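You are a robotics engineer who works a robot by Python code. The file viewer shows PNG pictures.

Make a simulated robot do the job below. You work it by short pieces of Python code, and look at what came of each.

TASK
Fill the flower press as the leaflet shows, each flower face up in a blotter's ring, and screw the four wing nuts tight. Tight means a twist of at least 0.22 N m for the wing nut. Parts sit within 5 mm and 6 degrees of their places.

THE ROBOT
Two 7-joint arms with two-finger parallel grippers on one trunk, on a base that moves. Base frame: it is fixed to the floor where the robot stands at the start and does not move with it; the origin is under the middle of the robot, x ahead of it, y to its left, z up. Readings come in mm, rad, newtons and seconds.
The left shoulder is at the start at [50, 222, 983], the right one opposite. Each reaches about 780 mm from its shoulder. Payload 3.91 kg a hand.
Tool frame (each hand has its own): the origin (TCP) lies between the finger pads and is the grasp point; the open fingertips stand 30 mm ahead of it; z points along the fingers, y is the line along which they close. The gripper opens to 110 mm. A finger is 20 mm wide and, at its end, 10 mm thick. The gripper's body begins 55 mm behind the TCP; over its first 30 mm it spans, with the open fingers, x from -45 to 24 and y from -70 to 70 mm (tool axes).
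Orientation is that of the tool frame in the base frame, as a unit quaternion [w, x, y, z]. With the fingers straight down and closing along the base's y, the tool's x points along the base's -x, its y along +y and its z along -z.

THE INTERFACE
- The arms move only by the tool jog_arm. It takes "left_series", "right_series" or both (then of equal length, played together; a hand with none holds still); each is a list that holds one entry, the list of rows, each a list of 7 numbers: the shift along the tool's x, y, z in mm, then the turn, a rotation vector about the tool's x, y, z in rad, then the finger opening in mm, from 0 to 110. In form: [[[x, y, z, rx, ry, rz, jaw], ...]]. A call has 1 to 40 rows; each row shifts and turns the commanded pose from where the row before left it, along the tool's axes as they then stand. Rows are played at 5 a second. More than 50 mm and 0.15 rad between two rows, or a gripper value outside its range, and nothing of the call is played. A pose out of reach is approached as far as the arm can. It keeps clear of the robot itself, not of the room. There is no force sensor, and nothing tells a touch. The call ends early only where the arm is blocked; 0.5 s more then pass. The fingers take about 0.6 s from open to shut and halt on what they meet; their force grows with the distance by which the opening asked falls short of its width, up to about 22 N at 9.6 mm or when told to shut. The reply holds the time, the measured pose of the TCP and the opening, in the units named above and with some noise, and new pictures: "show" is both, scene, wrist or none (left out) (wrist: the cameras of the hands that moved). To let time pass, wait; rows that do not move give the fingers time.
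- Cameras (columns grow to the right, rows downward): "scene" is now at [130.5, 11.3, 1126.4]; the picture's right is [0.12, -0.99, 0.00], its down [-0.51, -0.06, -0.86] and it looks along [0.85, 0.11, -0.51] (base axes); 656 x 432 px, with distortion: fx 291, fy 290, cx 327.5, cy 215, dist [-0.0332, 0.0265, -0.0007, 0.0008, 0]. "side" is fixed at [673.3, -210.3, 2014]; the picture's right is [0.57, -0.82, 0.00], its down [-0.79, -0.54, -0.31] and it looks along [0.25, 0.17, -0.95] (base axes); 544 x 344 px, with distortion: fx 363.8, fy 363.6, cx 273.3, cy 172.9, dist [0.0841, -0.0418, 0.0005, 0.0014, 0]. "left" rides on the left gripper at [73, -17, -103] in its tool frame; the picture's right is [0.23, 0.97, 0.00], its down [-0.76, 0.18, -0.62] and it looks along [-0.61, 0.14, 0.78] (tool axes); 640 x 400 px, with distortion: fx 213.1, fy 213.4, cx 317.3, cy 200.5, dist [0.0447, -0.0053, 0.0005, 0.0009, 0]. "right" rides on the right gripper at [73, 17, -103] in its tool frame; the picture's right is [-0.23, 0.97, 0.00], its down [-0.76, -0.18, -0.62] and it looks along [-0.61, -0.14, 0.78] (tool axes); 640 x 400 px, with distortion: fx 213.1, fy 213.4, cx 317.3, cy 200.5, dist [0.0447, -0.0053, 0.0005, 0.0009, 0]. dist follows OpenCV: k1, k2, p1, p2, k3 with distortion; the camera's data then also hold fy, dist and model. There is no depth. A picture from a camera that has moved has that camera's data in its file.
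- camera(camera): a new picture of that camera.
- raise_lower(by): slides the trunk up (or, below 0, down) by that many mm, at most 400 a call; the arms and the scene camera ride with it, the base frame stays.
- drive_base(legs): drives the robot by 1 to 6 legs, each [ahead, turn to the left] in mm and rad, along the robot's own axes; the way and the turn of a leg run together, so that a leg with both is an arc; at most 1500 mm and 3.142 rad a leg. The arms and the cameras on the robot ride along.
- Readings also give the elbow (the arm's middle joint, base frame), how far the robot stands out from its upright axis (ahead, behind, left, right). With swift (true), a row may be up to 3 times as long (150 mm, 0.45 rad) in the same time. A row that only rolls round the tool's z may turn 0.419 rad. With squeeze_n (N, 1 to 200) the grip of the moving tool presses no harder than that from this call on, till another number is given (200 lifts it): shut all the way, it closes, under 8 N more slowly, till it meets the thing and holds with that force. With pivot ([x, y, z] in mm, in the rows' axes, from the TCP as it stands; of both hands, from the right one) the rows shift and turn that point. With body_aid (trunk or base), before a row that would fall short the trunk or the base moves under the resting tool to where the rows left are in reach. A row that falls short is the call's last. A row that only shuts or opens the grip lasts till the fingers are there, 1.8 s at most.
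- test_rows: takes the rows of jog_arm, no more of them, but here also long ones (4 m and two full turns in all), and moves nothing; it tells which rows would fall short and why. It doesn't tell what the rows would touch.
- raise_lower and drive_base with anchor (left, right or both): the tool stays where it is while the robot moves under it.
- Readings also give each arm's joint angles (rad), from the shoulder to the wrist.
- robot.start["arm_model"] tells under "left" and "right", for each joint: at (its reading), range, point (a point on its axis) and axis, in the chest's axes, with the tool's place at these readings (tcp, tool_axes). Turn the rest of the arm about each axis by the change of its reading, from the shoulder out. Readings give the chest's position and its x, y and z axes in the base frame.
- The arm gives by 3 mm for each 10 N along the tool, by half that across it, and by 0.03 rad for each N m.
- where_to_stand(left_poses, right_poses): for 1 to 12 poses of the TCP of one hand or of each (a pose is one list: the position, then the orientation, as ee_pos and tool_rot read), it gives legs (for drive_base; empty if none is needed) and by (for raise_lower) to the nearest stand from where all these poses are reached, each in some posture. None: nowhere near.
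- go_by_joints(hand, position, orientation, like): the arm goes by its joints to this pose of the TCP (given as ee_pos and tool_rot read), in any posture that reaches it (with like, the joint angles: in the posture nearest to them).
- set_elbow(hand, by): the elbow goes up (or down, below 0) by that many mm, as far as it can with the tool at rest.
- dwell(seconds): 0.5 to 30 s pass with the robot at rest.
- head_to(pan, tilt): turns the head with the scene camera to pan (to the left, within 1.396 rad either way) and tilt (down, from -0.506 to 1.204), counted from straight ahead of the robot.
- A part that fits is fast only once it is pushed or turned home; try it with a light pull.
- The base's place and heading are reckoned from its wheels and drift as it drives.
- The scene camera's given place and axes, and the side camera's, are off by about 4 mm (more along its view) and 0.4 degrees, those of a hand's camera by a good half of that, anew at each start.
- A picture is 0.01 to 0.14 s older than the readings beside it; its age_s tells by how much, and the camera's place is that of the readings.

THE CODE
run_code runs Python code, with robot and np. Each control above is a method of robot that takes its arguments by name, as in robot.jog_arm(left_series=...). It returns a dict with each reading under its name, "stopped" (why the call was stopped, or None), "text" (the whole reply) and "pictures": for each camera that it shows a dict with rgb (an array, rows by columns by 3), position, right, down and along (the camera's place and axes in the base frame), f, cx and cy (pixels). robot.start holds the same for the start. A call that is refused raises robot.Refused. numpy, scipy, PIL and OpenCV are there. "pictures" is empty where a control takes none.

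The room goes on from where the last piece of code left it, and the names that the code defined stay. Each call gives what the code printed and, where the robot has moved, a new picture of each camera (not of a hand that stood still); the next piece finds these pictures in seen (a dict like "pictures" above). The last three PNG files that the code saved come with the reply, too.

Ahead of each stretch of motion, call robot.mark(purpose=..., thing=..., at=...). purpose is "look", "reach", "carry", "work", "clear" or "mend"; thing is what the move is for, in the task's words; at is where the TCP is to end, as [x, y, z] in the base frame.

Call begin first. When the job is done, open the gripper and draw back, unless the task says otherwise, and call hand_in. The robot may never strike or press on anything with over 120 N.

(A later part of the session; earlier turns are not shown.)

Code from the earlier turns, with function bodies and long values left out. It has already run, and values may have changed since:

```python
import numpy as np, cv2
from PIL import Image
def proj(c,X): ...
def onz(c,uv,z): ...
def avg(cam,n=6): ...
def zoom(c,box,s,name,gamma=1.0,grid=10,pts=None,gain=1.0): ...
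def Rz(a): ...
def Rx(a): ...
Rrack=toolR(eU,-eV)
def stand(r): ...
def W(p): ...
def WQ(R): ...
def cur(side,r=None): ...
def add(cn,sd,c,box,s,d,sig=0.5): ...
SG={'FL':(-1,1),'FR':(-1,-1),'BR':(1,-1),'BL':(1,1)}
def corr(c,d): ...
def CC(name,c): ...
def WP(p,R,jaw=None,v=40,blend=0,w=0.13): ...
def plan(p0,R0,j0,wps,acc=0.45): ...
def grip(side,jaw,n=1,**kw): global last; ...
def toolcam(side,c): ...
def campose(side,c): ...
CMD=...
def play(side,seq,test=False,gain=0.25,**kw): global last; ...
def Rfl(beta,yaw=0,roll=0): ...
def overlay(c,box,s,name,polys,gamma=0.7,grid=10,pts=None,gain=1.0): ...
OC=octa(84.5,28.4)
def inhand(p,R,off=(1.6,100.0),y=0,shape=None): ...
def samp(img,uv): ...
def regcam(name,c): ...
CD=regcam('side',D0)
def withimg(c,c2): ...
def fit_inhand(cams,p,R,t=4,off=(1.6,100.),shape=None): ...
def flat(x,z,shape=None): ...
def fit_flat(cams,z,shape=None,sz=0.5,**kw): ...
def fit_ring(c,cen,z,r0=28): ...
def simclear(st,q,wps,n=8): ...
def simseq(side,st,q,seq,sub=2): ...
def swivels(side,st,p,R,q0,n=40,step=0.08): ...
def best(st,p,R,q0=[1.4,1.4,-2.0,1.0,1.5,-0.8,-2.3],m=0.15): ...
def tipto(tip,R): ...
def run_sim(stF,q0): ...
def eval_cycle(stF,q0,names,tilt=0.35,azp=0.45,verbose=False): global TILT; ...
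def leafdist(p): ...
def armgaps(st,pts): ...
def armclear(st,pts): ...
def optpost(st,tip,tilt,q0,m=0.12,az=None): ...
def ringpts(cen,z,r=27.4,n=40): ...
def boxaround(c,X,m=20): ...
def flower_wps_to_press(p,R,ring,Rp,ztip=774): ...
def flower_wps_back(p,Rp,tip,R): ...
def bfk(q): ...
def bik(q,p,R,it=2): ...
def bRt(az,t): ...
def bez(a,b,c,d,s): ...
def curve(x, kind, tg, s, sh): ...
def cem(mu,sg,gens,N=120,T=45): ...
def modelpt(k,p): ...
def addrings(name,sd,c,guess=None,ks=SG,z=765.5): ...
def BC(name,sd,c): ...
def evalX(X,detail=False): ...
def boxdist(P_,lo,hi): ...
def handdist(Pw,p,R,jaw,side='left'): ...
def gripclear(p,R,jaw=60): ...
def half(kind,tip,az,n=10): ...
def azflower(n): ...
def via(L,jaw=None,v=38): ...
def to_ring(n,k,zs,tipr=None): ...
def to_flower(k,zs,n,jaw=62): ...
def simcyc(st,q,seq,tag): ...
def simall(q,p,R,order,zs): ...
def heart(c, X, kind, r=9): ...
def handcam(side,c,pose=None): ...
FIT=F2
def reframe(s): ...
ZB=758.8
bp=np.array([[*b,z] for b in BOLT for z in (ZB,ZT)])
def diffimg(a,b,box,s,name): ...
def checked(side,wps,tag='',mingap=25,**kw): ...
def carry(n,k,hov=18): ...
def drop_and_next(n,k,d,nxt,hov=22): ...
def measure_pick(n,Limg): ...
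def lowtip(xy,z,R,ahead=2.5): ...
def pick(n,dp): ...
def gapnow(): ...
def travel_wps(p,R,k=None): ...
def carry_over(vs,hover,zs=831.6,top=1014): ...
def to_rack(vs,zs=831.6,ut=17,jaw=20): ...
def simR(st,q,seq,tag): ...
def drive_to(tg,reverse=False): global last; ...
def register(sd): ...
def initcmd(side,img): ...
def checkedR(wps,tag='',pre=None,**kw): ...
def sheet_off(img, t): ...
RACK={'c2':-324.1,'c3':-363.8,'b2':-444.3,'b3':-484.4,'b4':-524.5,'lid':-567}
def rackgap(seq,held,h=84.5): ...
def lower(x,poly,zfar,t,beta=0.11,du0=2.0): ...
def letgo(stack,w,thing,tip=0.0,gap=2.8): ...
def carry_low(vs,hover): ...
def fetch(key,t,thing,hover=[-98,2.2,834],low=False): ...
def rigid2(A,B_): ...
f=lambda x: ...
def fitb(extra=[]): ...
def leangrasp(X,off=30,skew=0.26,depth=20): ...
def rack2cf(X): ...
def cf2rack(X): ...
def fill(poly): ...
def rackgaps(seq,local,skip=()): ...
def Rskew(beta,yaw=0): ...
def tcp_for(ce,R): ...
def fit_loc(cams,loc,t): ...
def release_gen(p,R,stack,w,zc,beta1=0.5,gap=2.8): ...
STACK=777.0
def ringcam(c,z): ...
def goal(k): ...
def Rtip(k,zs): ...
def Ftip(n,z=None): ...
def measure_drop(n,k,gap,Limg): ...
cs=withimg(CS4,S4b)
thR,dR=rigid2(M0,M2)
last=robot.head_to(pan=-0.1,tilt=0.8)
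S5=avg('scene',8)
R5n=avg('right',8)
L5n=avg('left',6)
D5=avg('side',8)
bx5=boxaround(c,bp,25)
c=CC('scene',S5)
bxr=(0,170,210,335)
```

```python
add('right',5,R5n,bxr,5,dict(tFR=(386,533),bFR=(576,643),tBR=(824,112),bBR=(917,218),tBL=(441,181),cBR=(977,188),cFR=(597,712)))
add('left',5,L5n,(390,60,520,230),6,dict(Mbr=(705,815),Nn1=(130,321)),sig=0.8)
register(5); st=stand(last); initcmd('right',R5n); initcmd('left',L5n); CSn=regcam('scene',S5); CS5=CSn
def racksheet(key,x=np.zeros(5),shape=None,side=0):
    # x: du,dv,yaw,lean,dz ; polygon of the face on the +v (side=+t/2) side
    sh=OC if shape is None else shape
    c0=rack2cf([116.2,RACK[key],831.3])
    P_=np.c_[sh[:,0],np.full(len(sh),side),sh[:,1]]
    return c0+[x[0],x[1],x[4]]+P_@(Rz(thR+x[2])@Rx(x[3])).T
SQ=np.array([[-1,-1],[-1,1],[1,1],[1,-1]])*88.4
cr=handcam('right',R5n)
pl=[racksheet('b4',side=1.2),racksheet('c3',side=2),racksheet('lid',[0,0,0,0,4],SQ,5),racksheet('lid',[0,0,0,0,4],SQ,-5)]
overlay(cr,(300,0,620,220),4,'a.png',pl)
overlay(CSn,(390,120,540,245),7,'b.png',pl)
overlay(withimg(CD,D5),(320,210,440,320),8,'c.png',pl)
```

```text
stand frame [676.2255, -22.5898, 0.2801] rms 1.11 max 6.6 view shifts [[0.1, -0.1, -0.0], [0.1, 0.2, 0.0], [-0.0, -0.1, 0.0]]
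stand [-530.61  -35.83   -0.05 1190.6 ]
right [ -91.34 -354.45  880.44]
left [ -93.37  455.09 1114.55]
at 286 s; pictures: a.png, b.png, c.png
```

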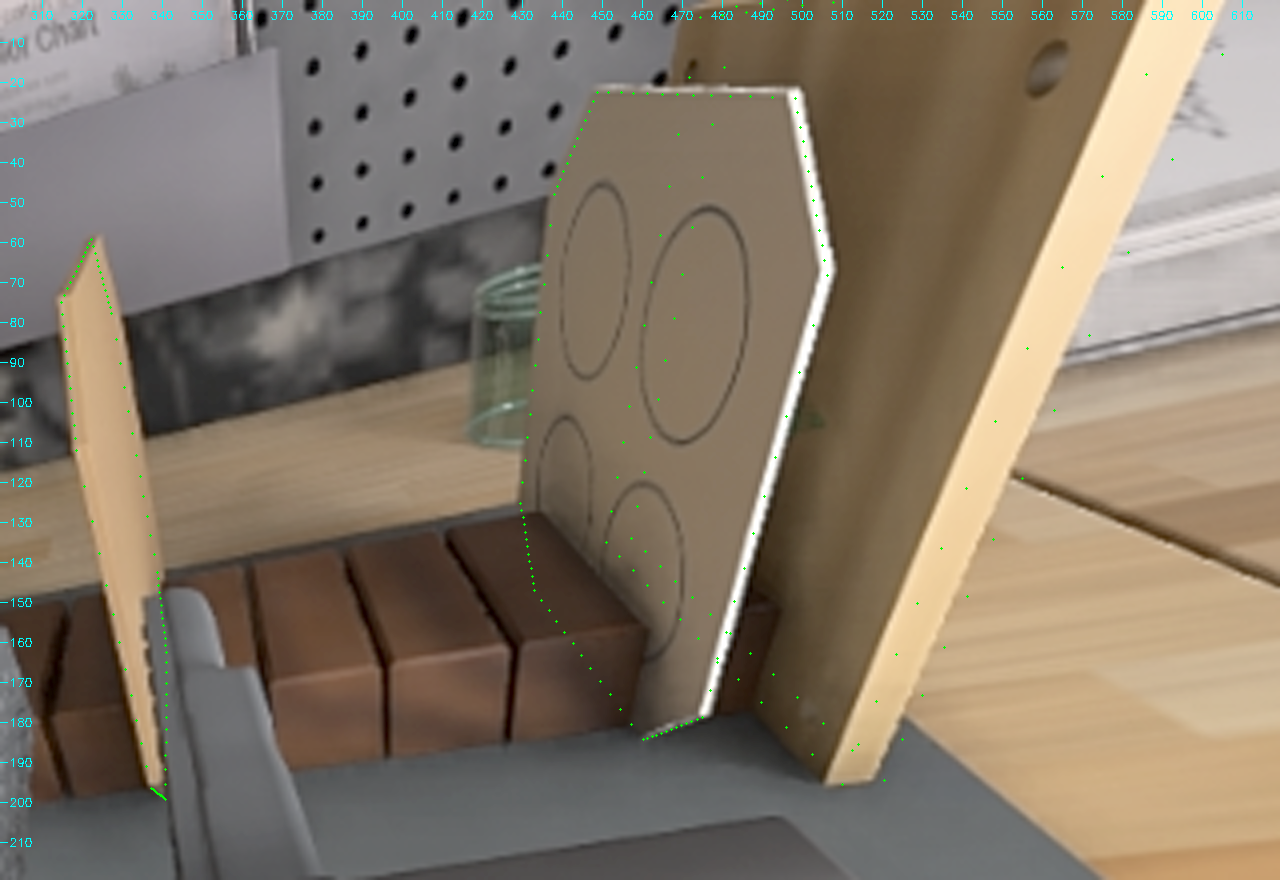

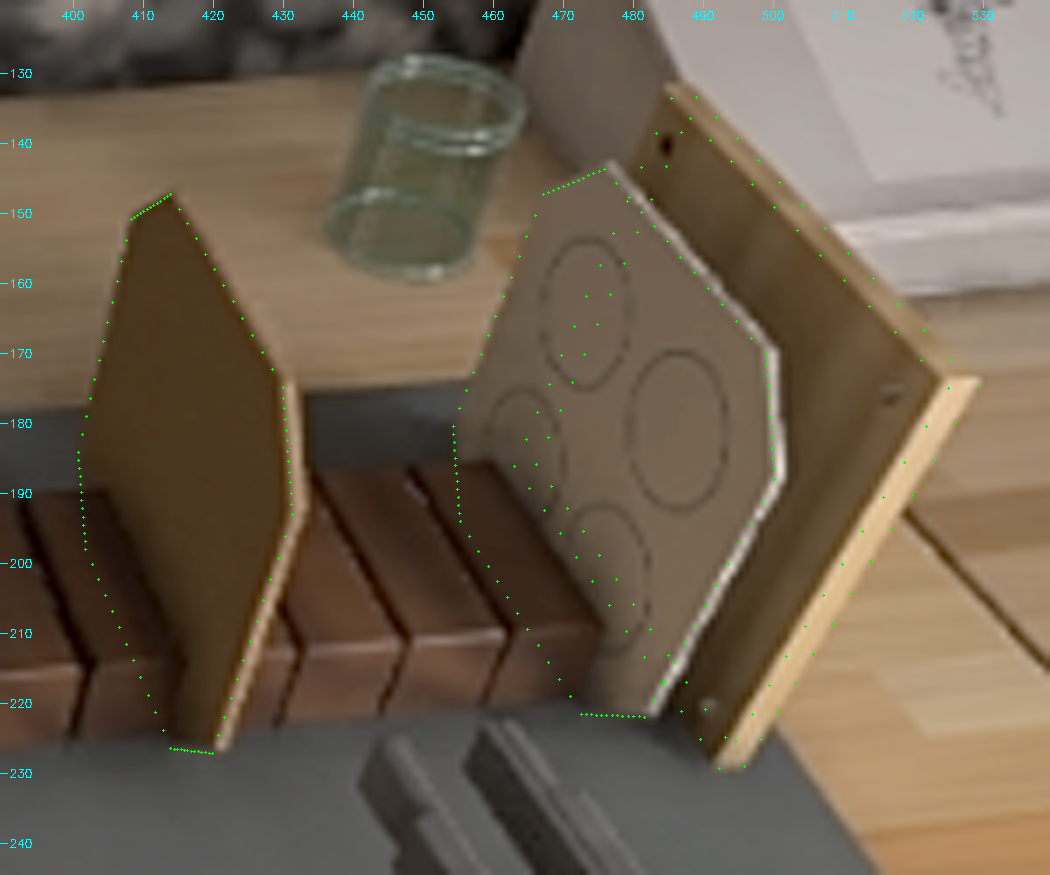

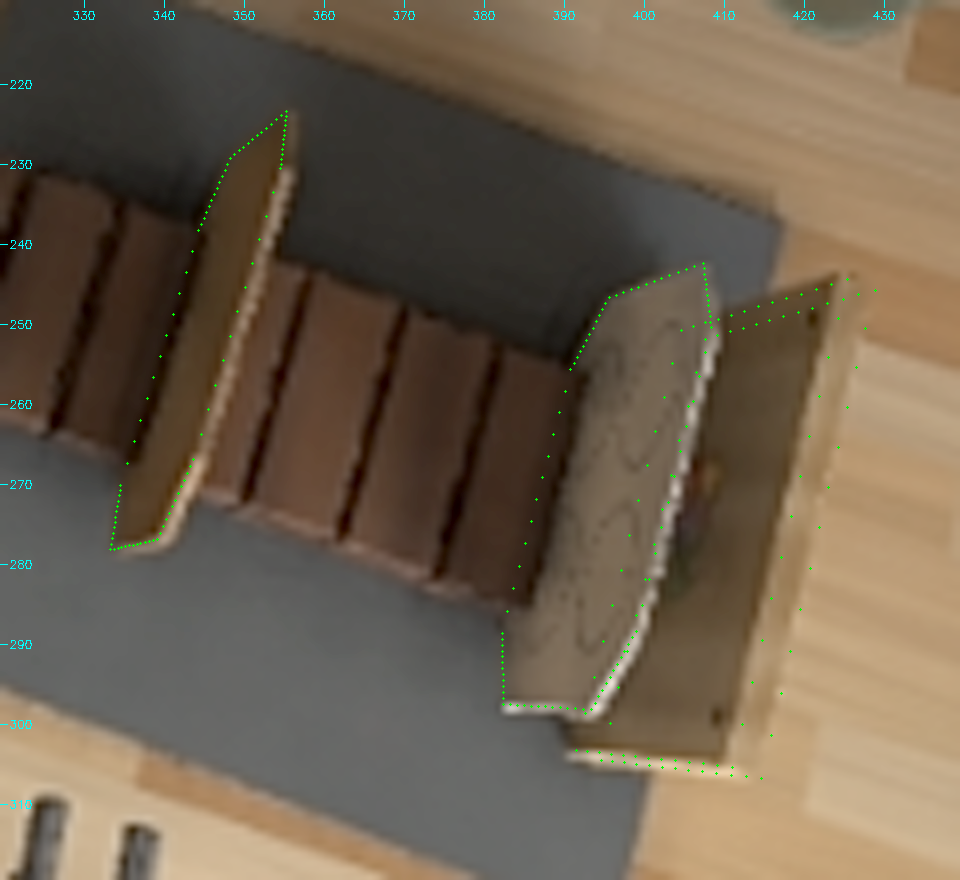

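```python
RACK['lid']=-564.5
Rr=Rz(thR)@Rrack
def sheet_off2(img,t,zt,xs=(18,24,30,36)):
    c=corr(toolcam('right',img),FIT['right']); ys=np.arange(-9,9,0.1); out=[]
    for x in xs:
        pr=samp(c['rgb'],proj(c,np.c_[np.full(len(ys),x),ys,np.full(len(ys),float(zt))])).mean(1); k=int(t/0.1); sm=np.convolve(pr,np.ones(k)/k,'same'); i=np.argmax(sm); a=i
        while a>0 and pr[a]>0.8*sm[i]: a-=1
        out.append(ys[a]+t/2)
    return np.round(out,1)
DEP=20
pg=rack2cf([31.7+DEP-30,-524.5,831.6]); print(pg)
robot.mark(purpose='reach',thing='last blotter in the rack',at=[float(x) for x in W(pg)])
checkedR([WP(pg-Rr[:,2]*62+[0,0,2],Rr,20,blend=25),WP(pg,Rr,20,v=15)],'b4')
Ri=avg('right',6); print(sheet_off2(Ri,2.5,30-DEP))
overlay(handcam('right',Ri),(240,0,460,240),4,'a.png',[racksheet('b4',side=1.2),racksheet('lid',[0,0,0,0,4],SQ,5)])
```

```text
[  18.04 -511.24  831.6 ]
b4     rows 11 err 0.0 margin 0.71 dq 0.13 wrist r 420 [ 0.64  0.89 -1.35  0.95 -1.68 -0.75 -0.06] [-380. -486. 1031.]
right t 288.2 stop None p [  17.7 -511.5  831.8] z [ 1.   -0.04  0.  ] y [-0.04 -1.    0.  ] open 21.2 q [ 0.62  0.9  -1.32  0.96 -1.7  -0.75 -0.06] elb [-384. -488. 1030.]
   rows 11 err [-0.4 -0.3  0.2] [-3.2 -2.3  3.1] mrad chest z 1190.6
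[-0.4 -0.3 -0.4 -0.4]
at 288 s; pictures: scene, right, side, a.png
```

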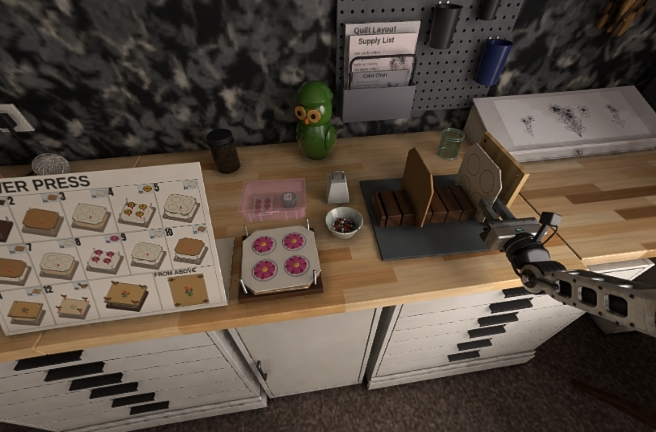

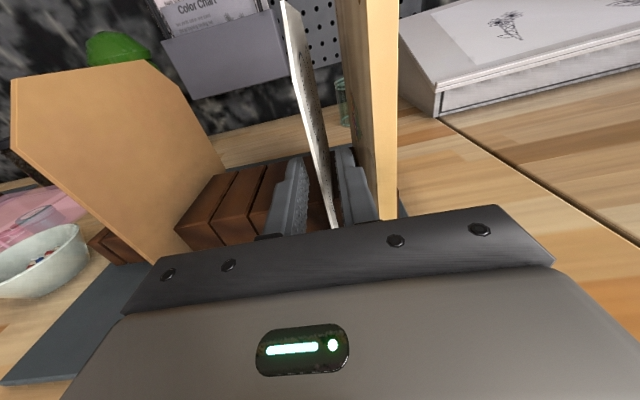

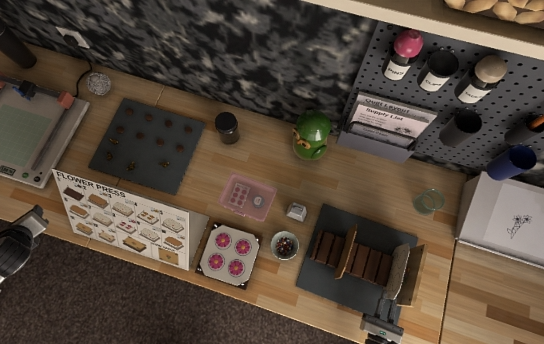

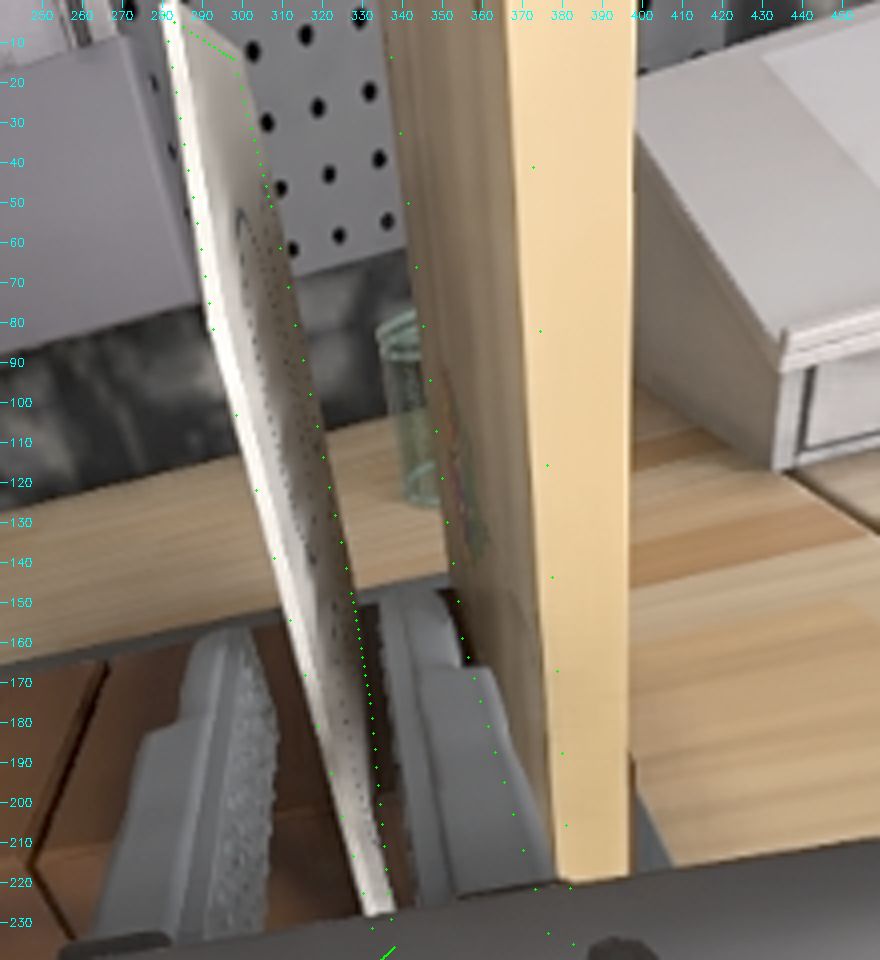

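```python
grip('right',0,squeeze_n=200); vb4=RACK.pop('b4')
p,R=CMD['right']
robot.mark(purpose='carry',thing='last blotter to the press',at=[float(x) for x in W(np.array([-93,2,800.]))])
checkedR([WP(p-Rr[:,2]*48+[0,0,56],Rr,v=18)],'pull')
Ri=avg('right',4); S=avg('scene',4); p,R=CMD['right']
OFF=(0,30-DEP+84.5)
overlay(withimg(CSn,S),(400,90,580,260),5,'a.png',[inhand(p,R,OFF,-1.2)])
```

```text
right t 288.8 stop None p [  17.6 -511.   831.7] z [ 1.   -0.03  0.  ] y [-0.03 -1.    0.  ] open 1.1 q [ 0.62  0.9  -1.32  0.96 -1.7  -0.75 -0.06] elb [-384. -488. 1030.]
pull   rows 5 err 0.0 margin 1.00 dq 0.12 wrist r 560 [ 0.52  1.17 -1.24  1.4  -1.48 -0.74 -0.3 ] [-435. -530. 1078.]
right t 290.3 stop None p [ -31.1 -510.6  886.7] z [ 1.   -0.05 -0.  ] y [-0.05 -1.    0.  ] open 1.1 q [ 0.54  1.18 -1.28  1.41 -1.46 -0.76 -0.31] elb [-431. -532. 1082.]
   rows 5 err [-1.1 -1.3 -0.9] [-0.9  3.  -3.9] mrad chest z 1191.1
at 290 s; pictures: scene, right, side, a.png
```

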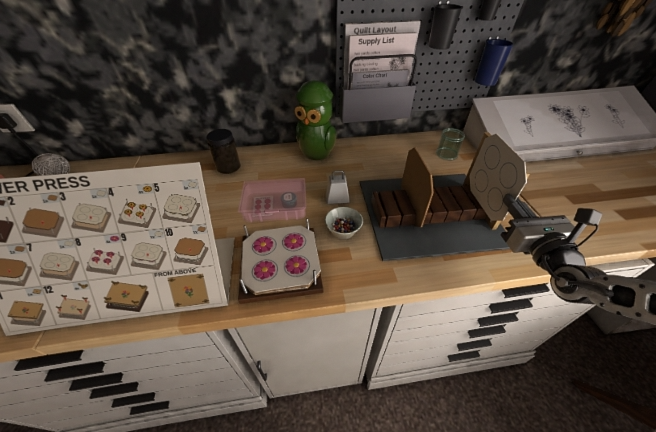

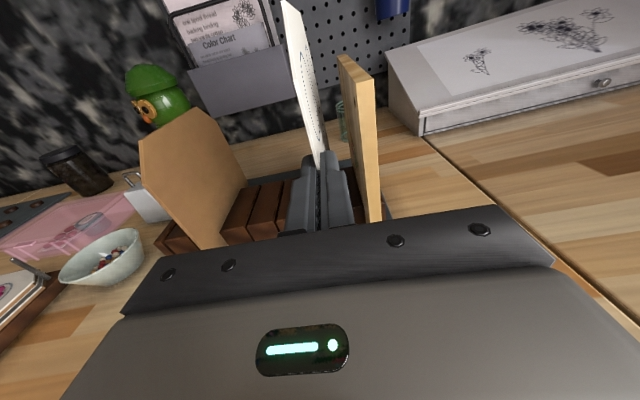

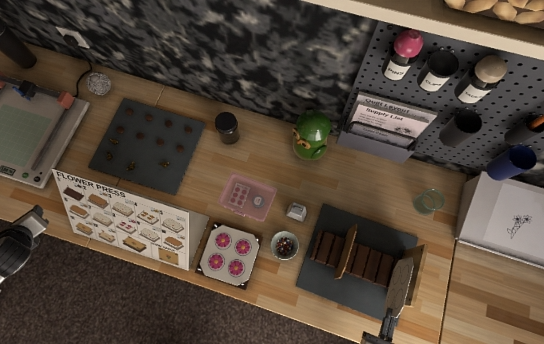

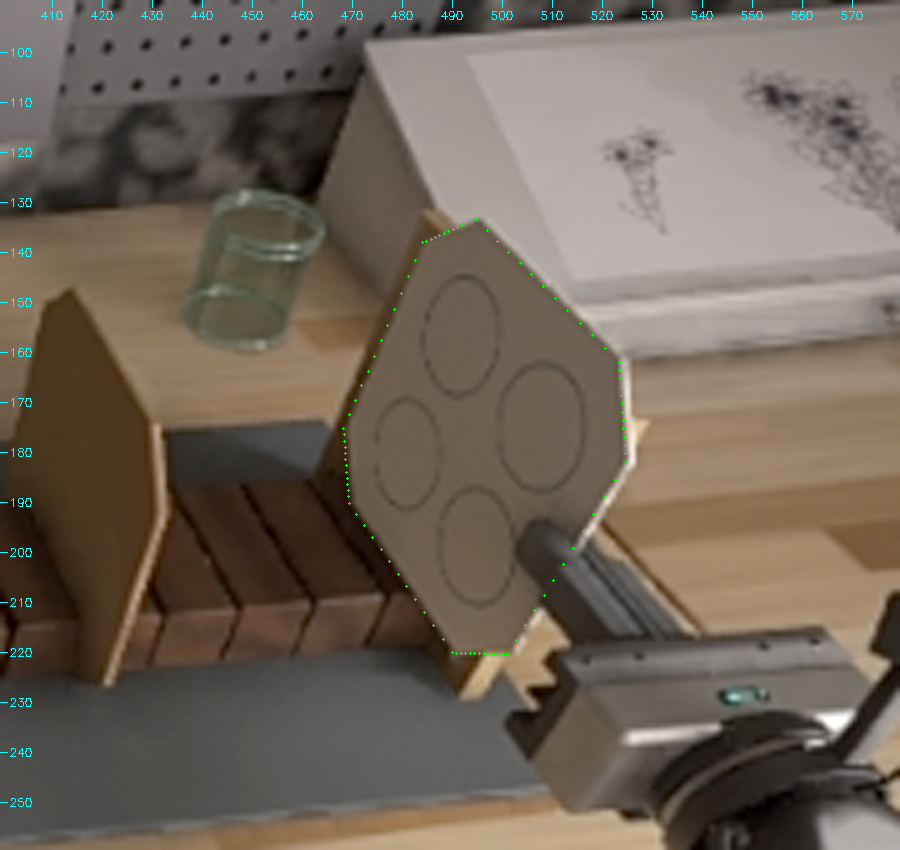

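```python
loc=np.array([[a,0,OFF[1]+b] for a,b in OC]); lf=fill(loc)
hover=[-93,0.3,836]
wps=[WP([-50,-500,965],Rx(0.12)@Rr,blend=35),WP([-62,-400,1000],Rx(0.8)@Rrack,blend=50),WP([-85,-215,975],Rx(1.35)@Rrack,blend=60),WP([-95,-15,880],Rfl(0.0,roll=-0.03),blend=25),WP(hover,Rfl(0.03),v=20)]
seq=plan(*CMD['right'],0,wps); g=rackgaps(seq,lf); print(g); assert min(g)>=15
checkedR(wps,'carry')
S=avg('scene',6);D=avg('side',6); cams=[withimg(CSn,S),withimg(CD,D)]
x,poly=fit_inhand(cams,*CMD['right'],t=2.5,off=(1.0,OFF[1]))
overlay(cams[0],boxaround(CSn,np.r_[bp,poly],10),7,'a.png',[poly],pts=bp)
```

```text
[35, 39, 55, 79, 72, 43, 15, 24, 54, 77, 89, 92, 92, 107, 131, 162, 195, 226, 244, 255, 261, 265]
carry  rows 22 err 0.0 margin 0.34 dq 0.15 wrist r 247 [ 0.39  0.05 -1.4   1.34 -1.21 -1.25  0.2 ] [-377. -262.  916.]
right t 295.1 stop None p [-92.7   2.6 837.2] z [ 1.   -0.   -0.03] y [-0.03 -0.   -1.  ] open 1.1 q [ 0.38  0.05 -1.4   1.34 -1.21 -1.25  0.19] elb [-376. -259.  916.]
   rows 22 err [0.3 2.3 1.2] [-1.2 -2.6 -0.2] mrad chest z 1191.0
scene du,dv [ 4.77 -0.08] yaw deg -0.26 size -0.01 dz 0.02 med px 0.12 centre [  6.34  -0.21 834.8 ]
side du,dv [8.12 1.5 ] yaw deg -0.75 size -0.69 dz -0.0 med px 0.08 centre [  9.68   1.38 834.77]
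all du,dv [8.2  1.35] yaw deg -0.33 size -0.26 dz -3.02 med px 0.18 centre [  9.77   1.22 831.76]
at 295 s; pictures: scene, right, side, a.png
```

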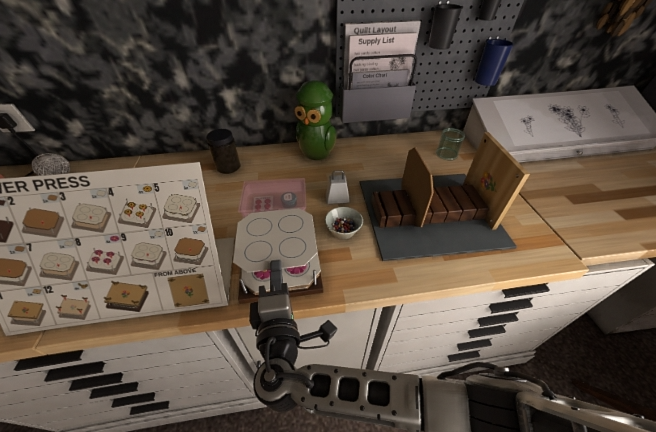

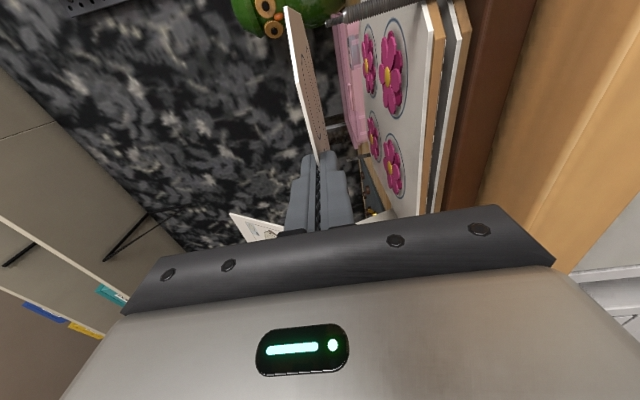

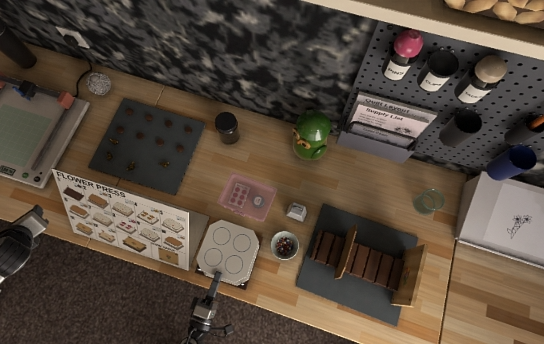

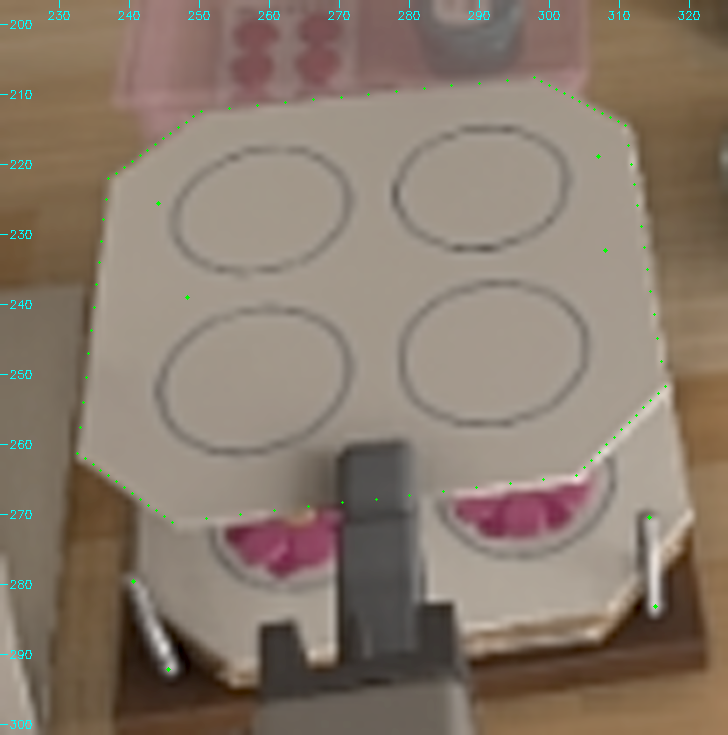

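```python
R2i=avg('right',6); p,R=CMD['right']
tc=corr(toolcam('right',R2i),FIT['right'])
def tpoly(x0,z0,y): return np.array([[x0+a,y,z0+b] for a,b in OC])
overlay(tc,(260,0,420,240),4,'a.png',[tpoly(0,94.5,-1.2)])
tc0=corr(toolcam('right',Ri),FIT['right'])
overlay(tc0,(260,0,420,240),4,'b.png',[tpoly(0,94.5,-1.2)])
a=np.array(Image.open('a.png'));b=np.array(Image.open('b.png')); Image.fromarray(np.concatenate([b,a],1)).save('a.png')
fing=[p+np.array([[sx*10,y,z] for sx,z in ((-1,30),(1,30),(1,5),(-1,5))])@R.T for y in (-11,)]
overlay(cams[1],boxaround(CD,np.r_[bp,poly,[p-[60,0,0]]],10),10,'b.png',[poly]+fing,pts=bp)
overlay(cams[0],(250,240,310,300),12,'c.png',[poly]+fing,pts=bp)
print(CMD['right'][0],cur('right')[0],campose('right',R2i)[0])
```

```text
[-92.93   0.88 836.3 ] [-92.71   2.62 837.2 ] [-92.73   1.63 836.76]
at 295 s; pictures: a.png, b.png, c.png
```

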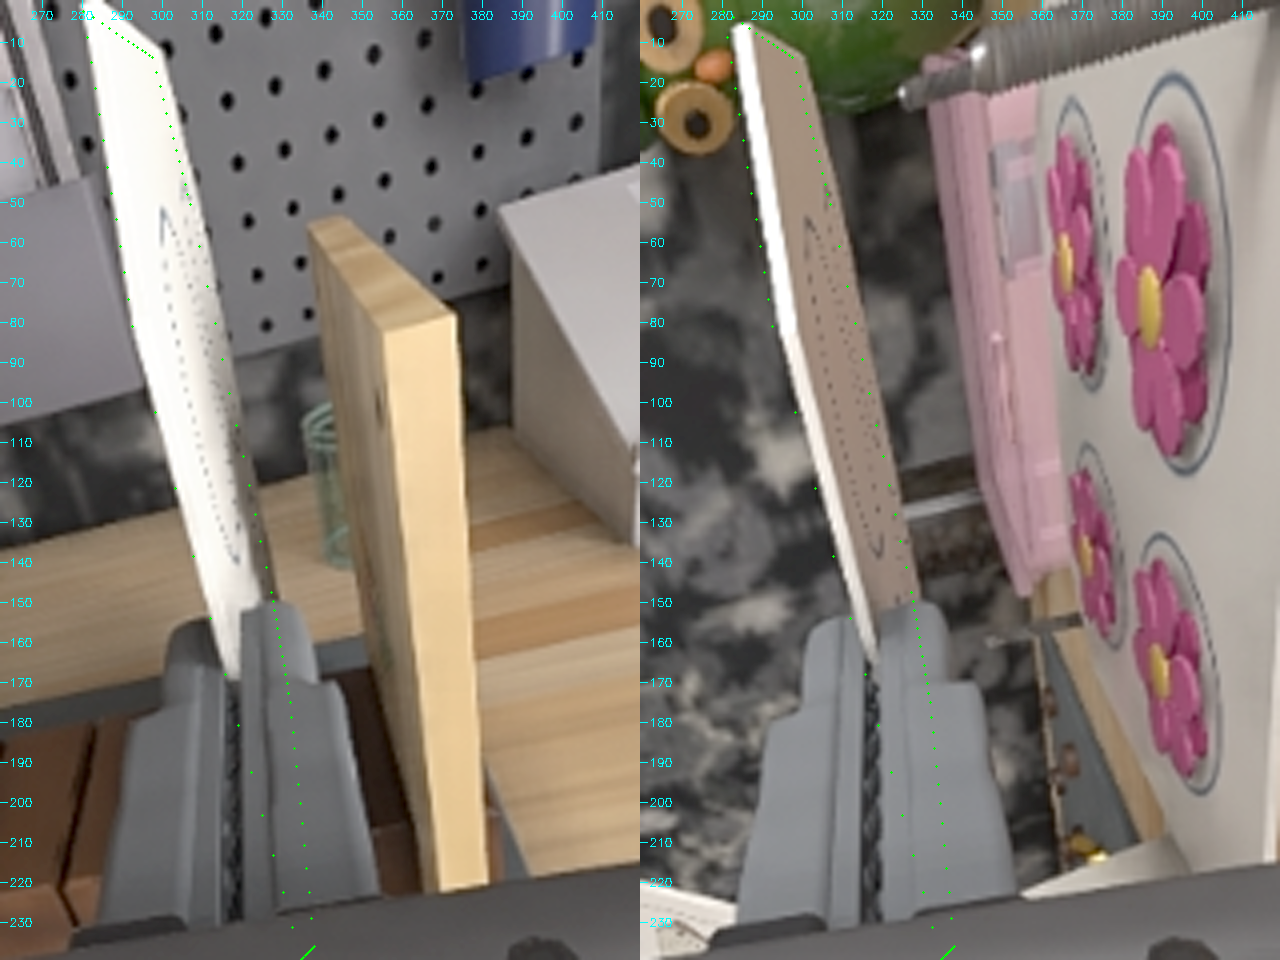

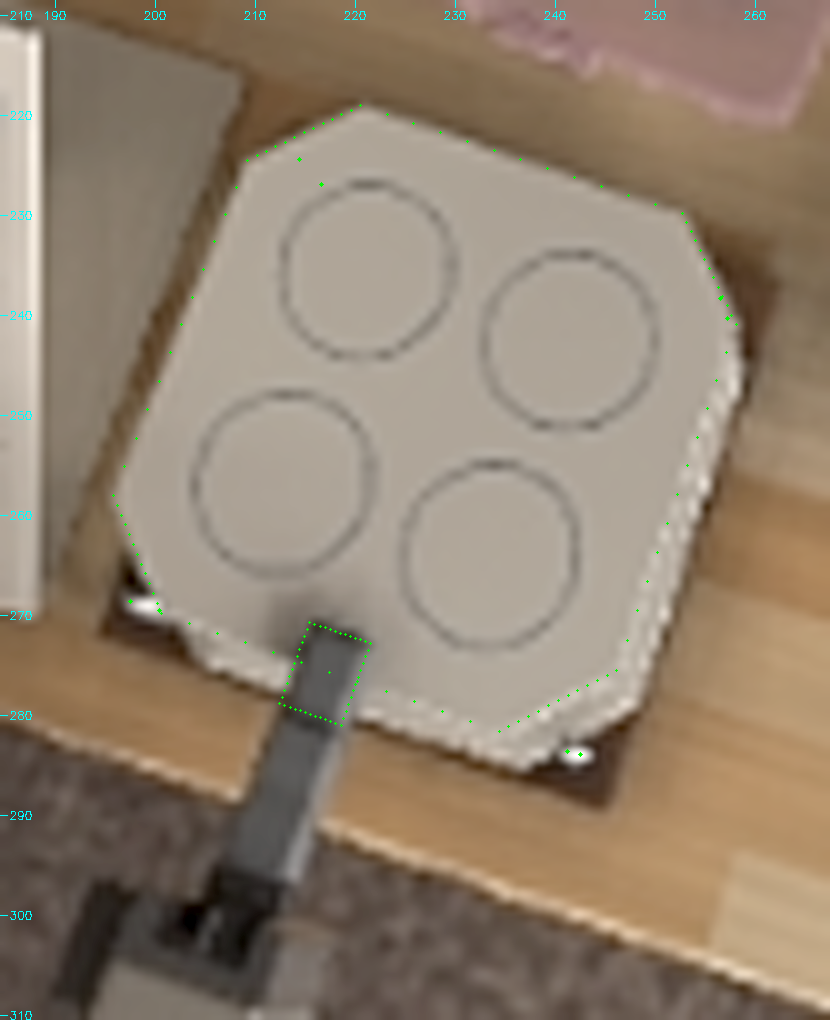

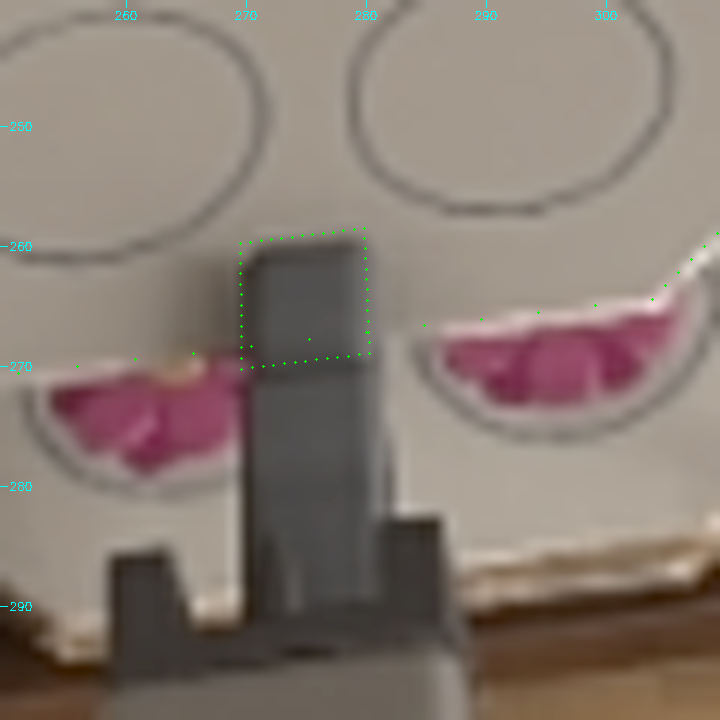

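```python
Rl=lower(x,poly,781.0,2.5,beta=0.11,du0=0.5)
S=avg('scene',6);D=avg('side',6); cams=[withimg(CSn,S),withimg(CD,D)]
x2,poly2=fit_inhand(cams,*CMD['right'],t=2.5,off=(1.0,102.5))
overlay(cams[0],boxaround(CSn,np.r_[bp,poly2],10),7,'a.png',[poly2],pts=bp)
```

```text
place at -102.2 -0.6 802.4
lower  rows 4 err 0.0 margin 0.45 dq 0.03 wrist r 241 [ 0.35  0.04 -1.4   1.29 -1.17 -1.22  0.22] [-386. -260.  912.]
right t 296.3 stop None p [-101.6   -0.7  803.5] z [ 0.99  0.01 -0.11] y [-0.11  0.   -0.99] open 1.1 q [ 0.35  0.05 -1.4   1.3  -1.18 -1.22  0.22] elb [-385. -259.  915.]
   rows 4 err [ 0.6 -0.1  1.1] [2.  0.9 3.6] mrad chest z 1191.1
scene du,dv [-2.94 -0.59] yaw deg 0.15 size 0.27 dz -0.01 med px 0.13 centre [ -3.02  -1.57 792.58]
side du,dv [-1.21 -0.49] yaw deg -0.39 size 0.88 dz 0.01 med px 0.1 centre [ -1.29  -1.46 792.59]
all du,dv [-1.05 -0.33] yaw deg 0.01 size 0.99 dz -2.82 med px 0.14 centre [ -1.13  -1.31 789.76]
at 296 s; pictures: scene, right, side, c.png, a.png
```

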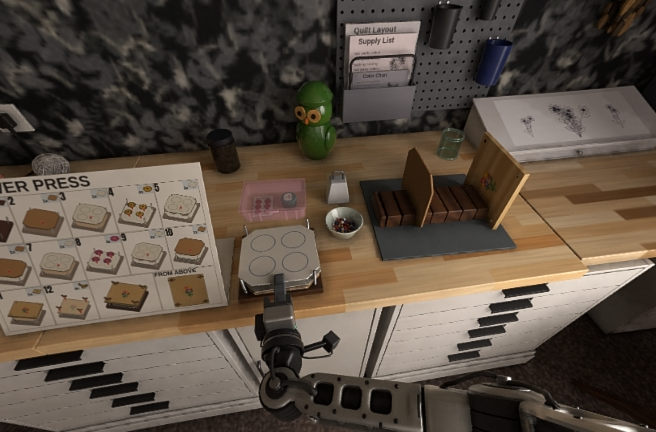

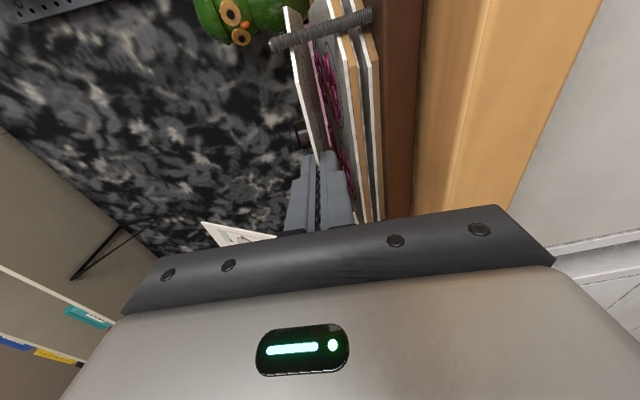

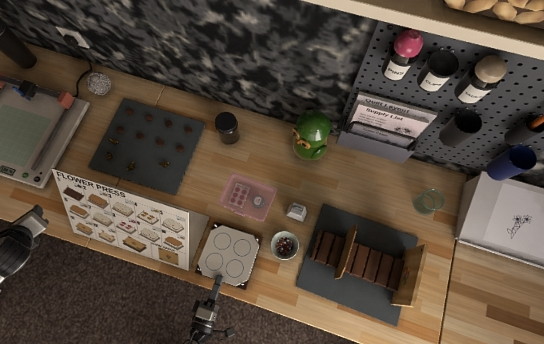

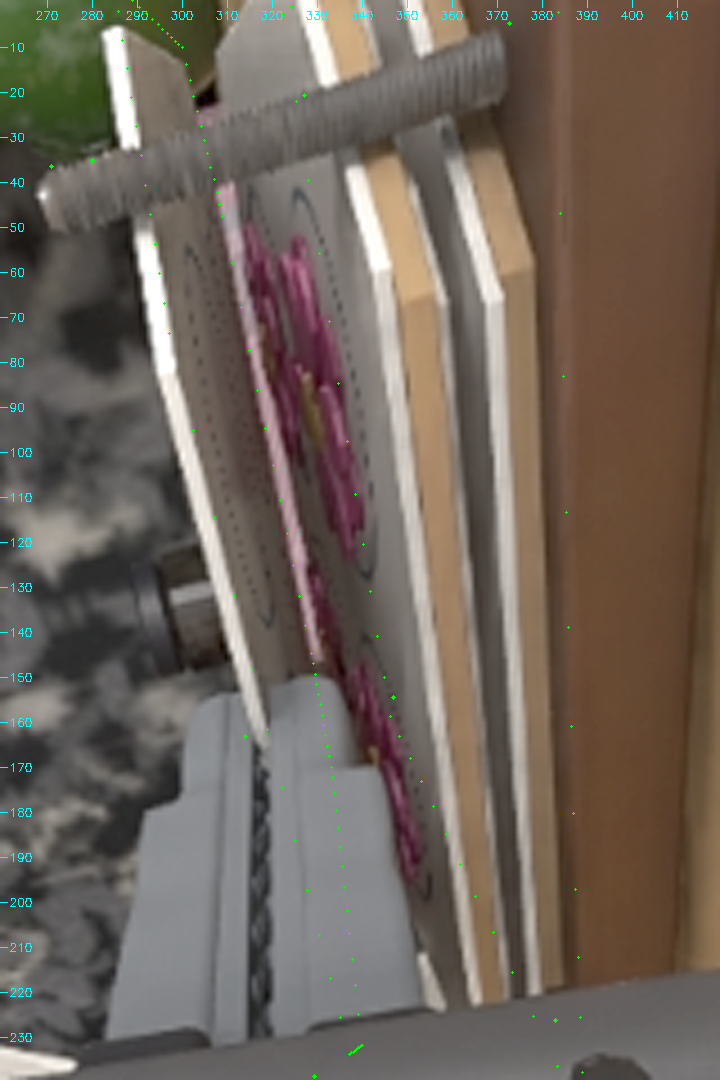

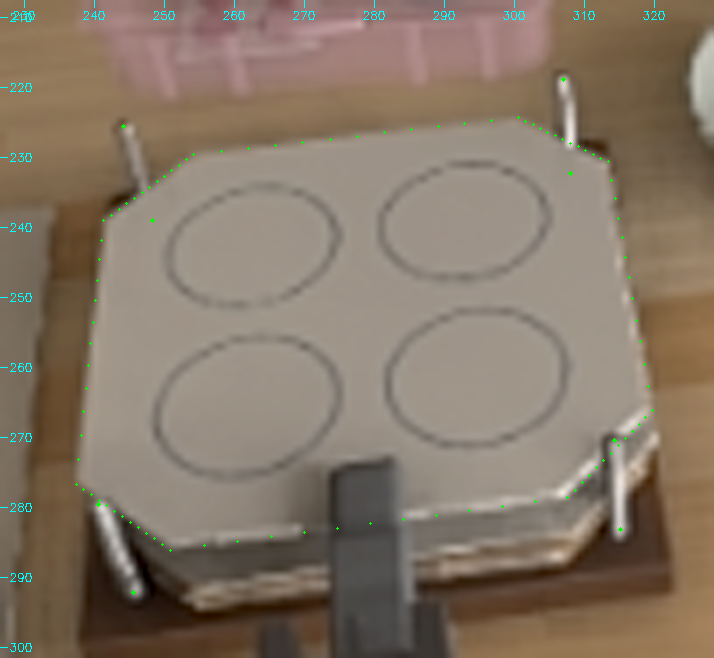

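```python
p,R=CMD['right']
robot.mark(purpose='clear',thing='last blotter',at=[float(v) for v in W(p+[-25,0,12])])
play('right',release_gen(p,R,STACK,16,18.0),gain=0.15)
S=avg('scene',6);D=avg('side',6); cams=[withimg(CSn,S),withimg(CD,D)]
xb4=fit_flat(cams,784.5,sz=1.5)
overlay(cams[0],boxaround(CSn,bp,12),7,'a.png',[flat(xb4,784.5)],pts=bp)
Rb4=avg('right',6); overlay(handcam('right',Rb4),(260,0,460,240),4,'b.png',[flat(xb4,784.5)],pts=bp)
```

```text
right t 298.9 stop None p [-122.    -1.3  814.2] z [ 0.88  0.01 -0.48] y [-0.48 -0.   -0.88] open 16.0 q [ 0.31  0.08 -1.27  1.61 -0.7  -1.29 -0.22] elb [-394. -269.  908.]
   rows 10 err [ 0.5 -0.6  1.5] [ 2.1 -0.1 -1. ] mrad chest z 1190.9
scene u,v [-3.89 -1.62] yaw deg -0.12 size 0.7 z 784.49 med px 0.19
side u,v [-0.13 -1.63] yaw deg 0.04 size 0.84 z 784.56 med px 0.12
all u,v [ 0.07 -1.04] yaw deg 0.02 size 1.31 z 779.66 med px 0.18
at 299 s; pictures: scene, right, side, a.png, b.png
```

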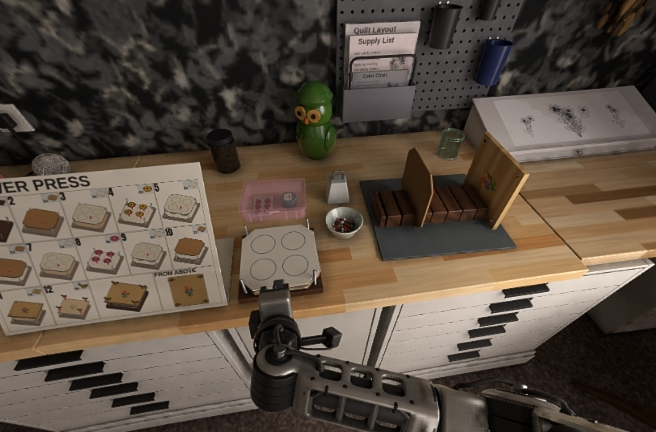

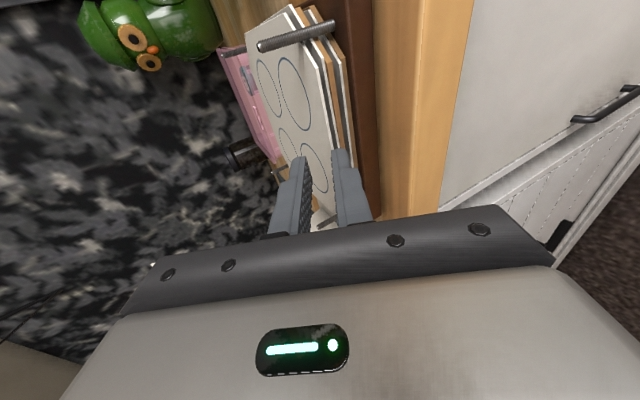

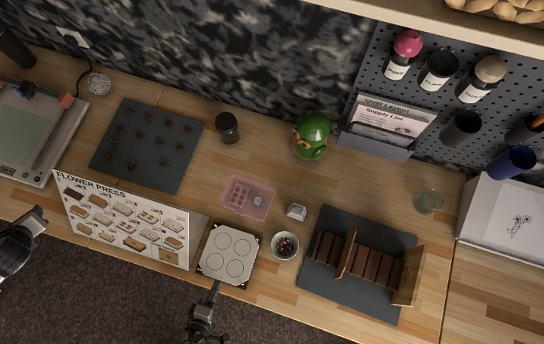

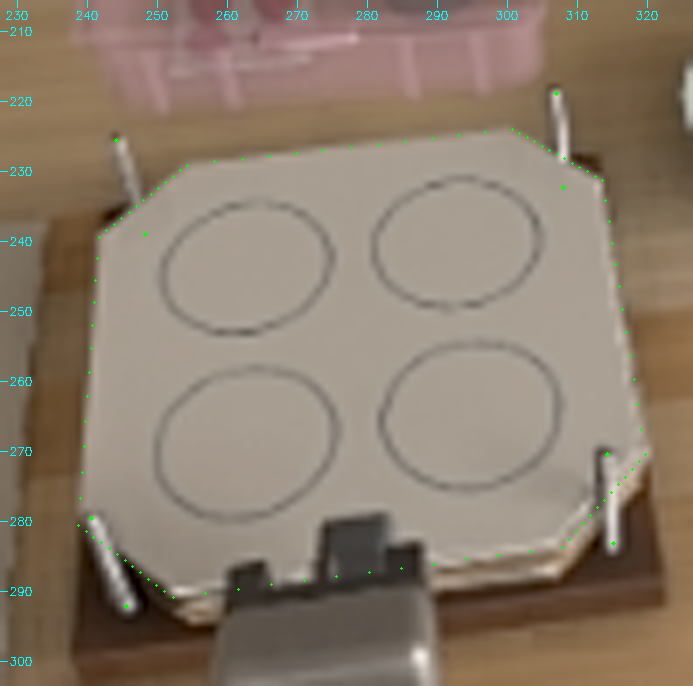

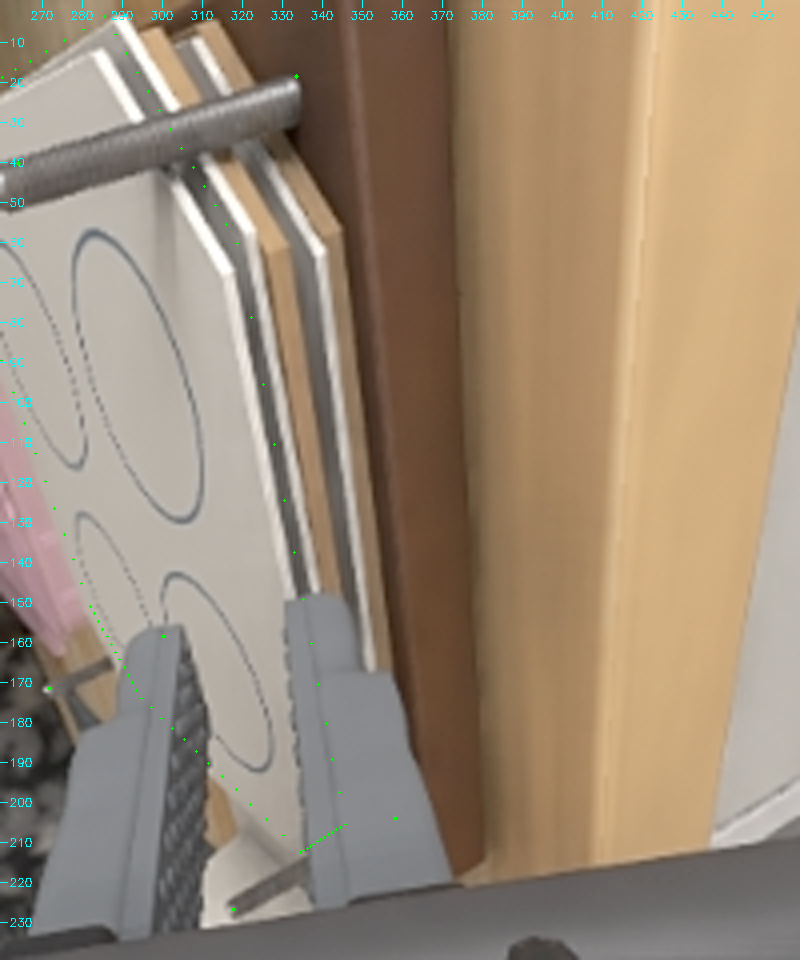

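```python
def tiles(items,name,s=10,h=12,gamma=0.8):
    ims=[]
    for c,uv,lab in items:
        x0=int(np.clip(round(uv[0])-h,0,c['rgb'].shape[1]-2*h)); y0=int(np.clip(round(uv[1])-h,0,c['rgb'].shape[0]-2*h))
        im=zoom(c,(x0,y0,x0+2*h,y0+2*h),s,'t.png',gamma,grid=5,pts=np.array([uv])); cv2.putText(im,lab,(30,2*h*s-6),0,0.5,(255,255,0),1); ims.append(im)
    while len(ims)%4: ims.append(np.zeros_like(ims[0]))
    Image.fromarray(np.concatenate([np.concatenate(ims[i:i+4],1) for i in range(0,len(ims),4)],0)).save(name)
    import os; os.remove('t.png')
G=[(Rb4,(257.5,46.5),'Rb4 tFR'),(Rb4,(334,25.5),'bFR'),(Rb4,(223,52),'tBR'),(Rb4,(270.5,172),'tBL'),(Rb4,(317,227),'tFL'),(Rl,(268,44),'Rl tFR'),(Rl,(371,15),'bFR'),(R2i,(343,16),'R2 tFR'),(R2i,(324.5,23.5),'tBR'),(R2i,(346.5,160),'tBL'),(Rb4,(381,212),'cFL?')]
tiles(G,'a.png',s=11)
```

```text
at 299 s; pictures: a.png
```

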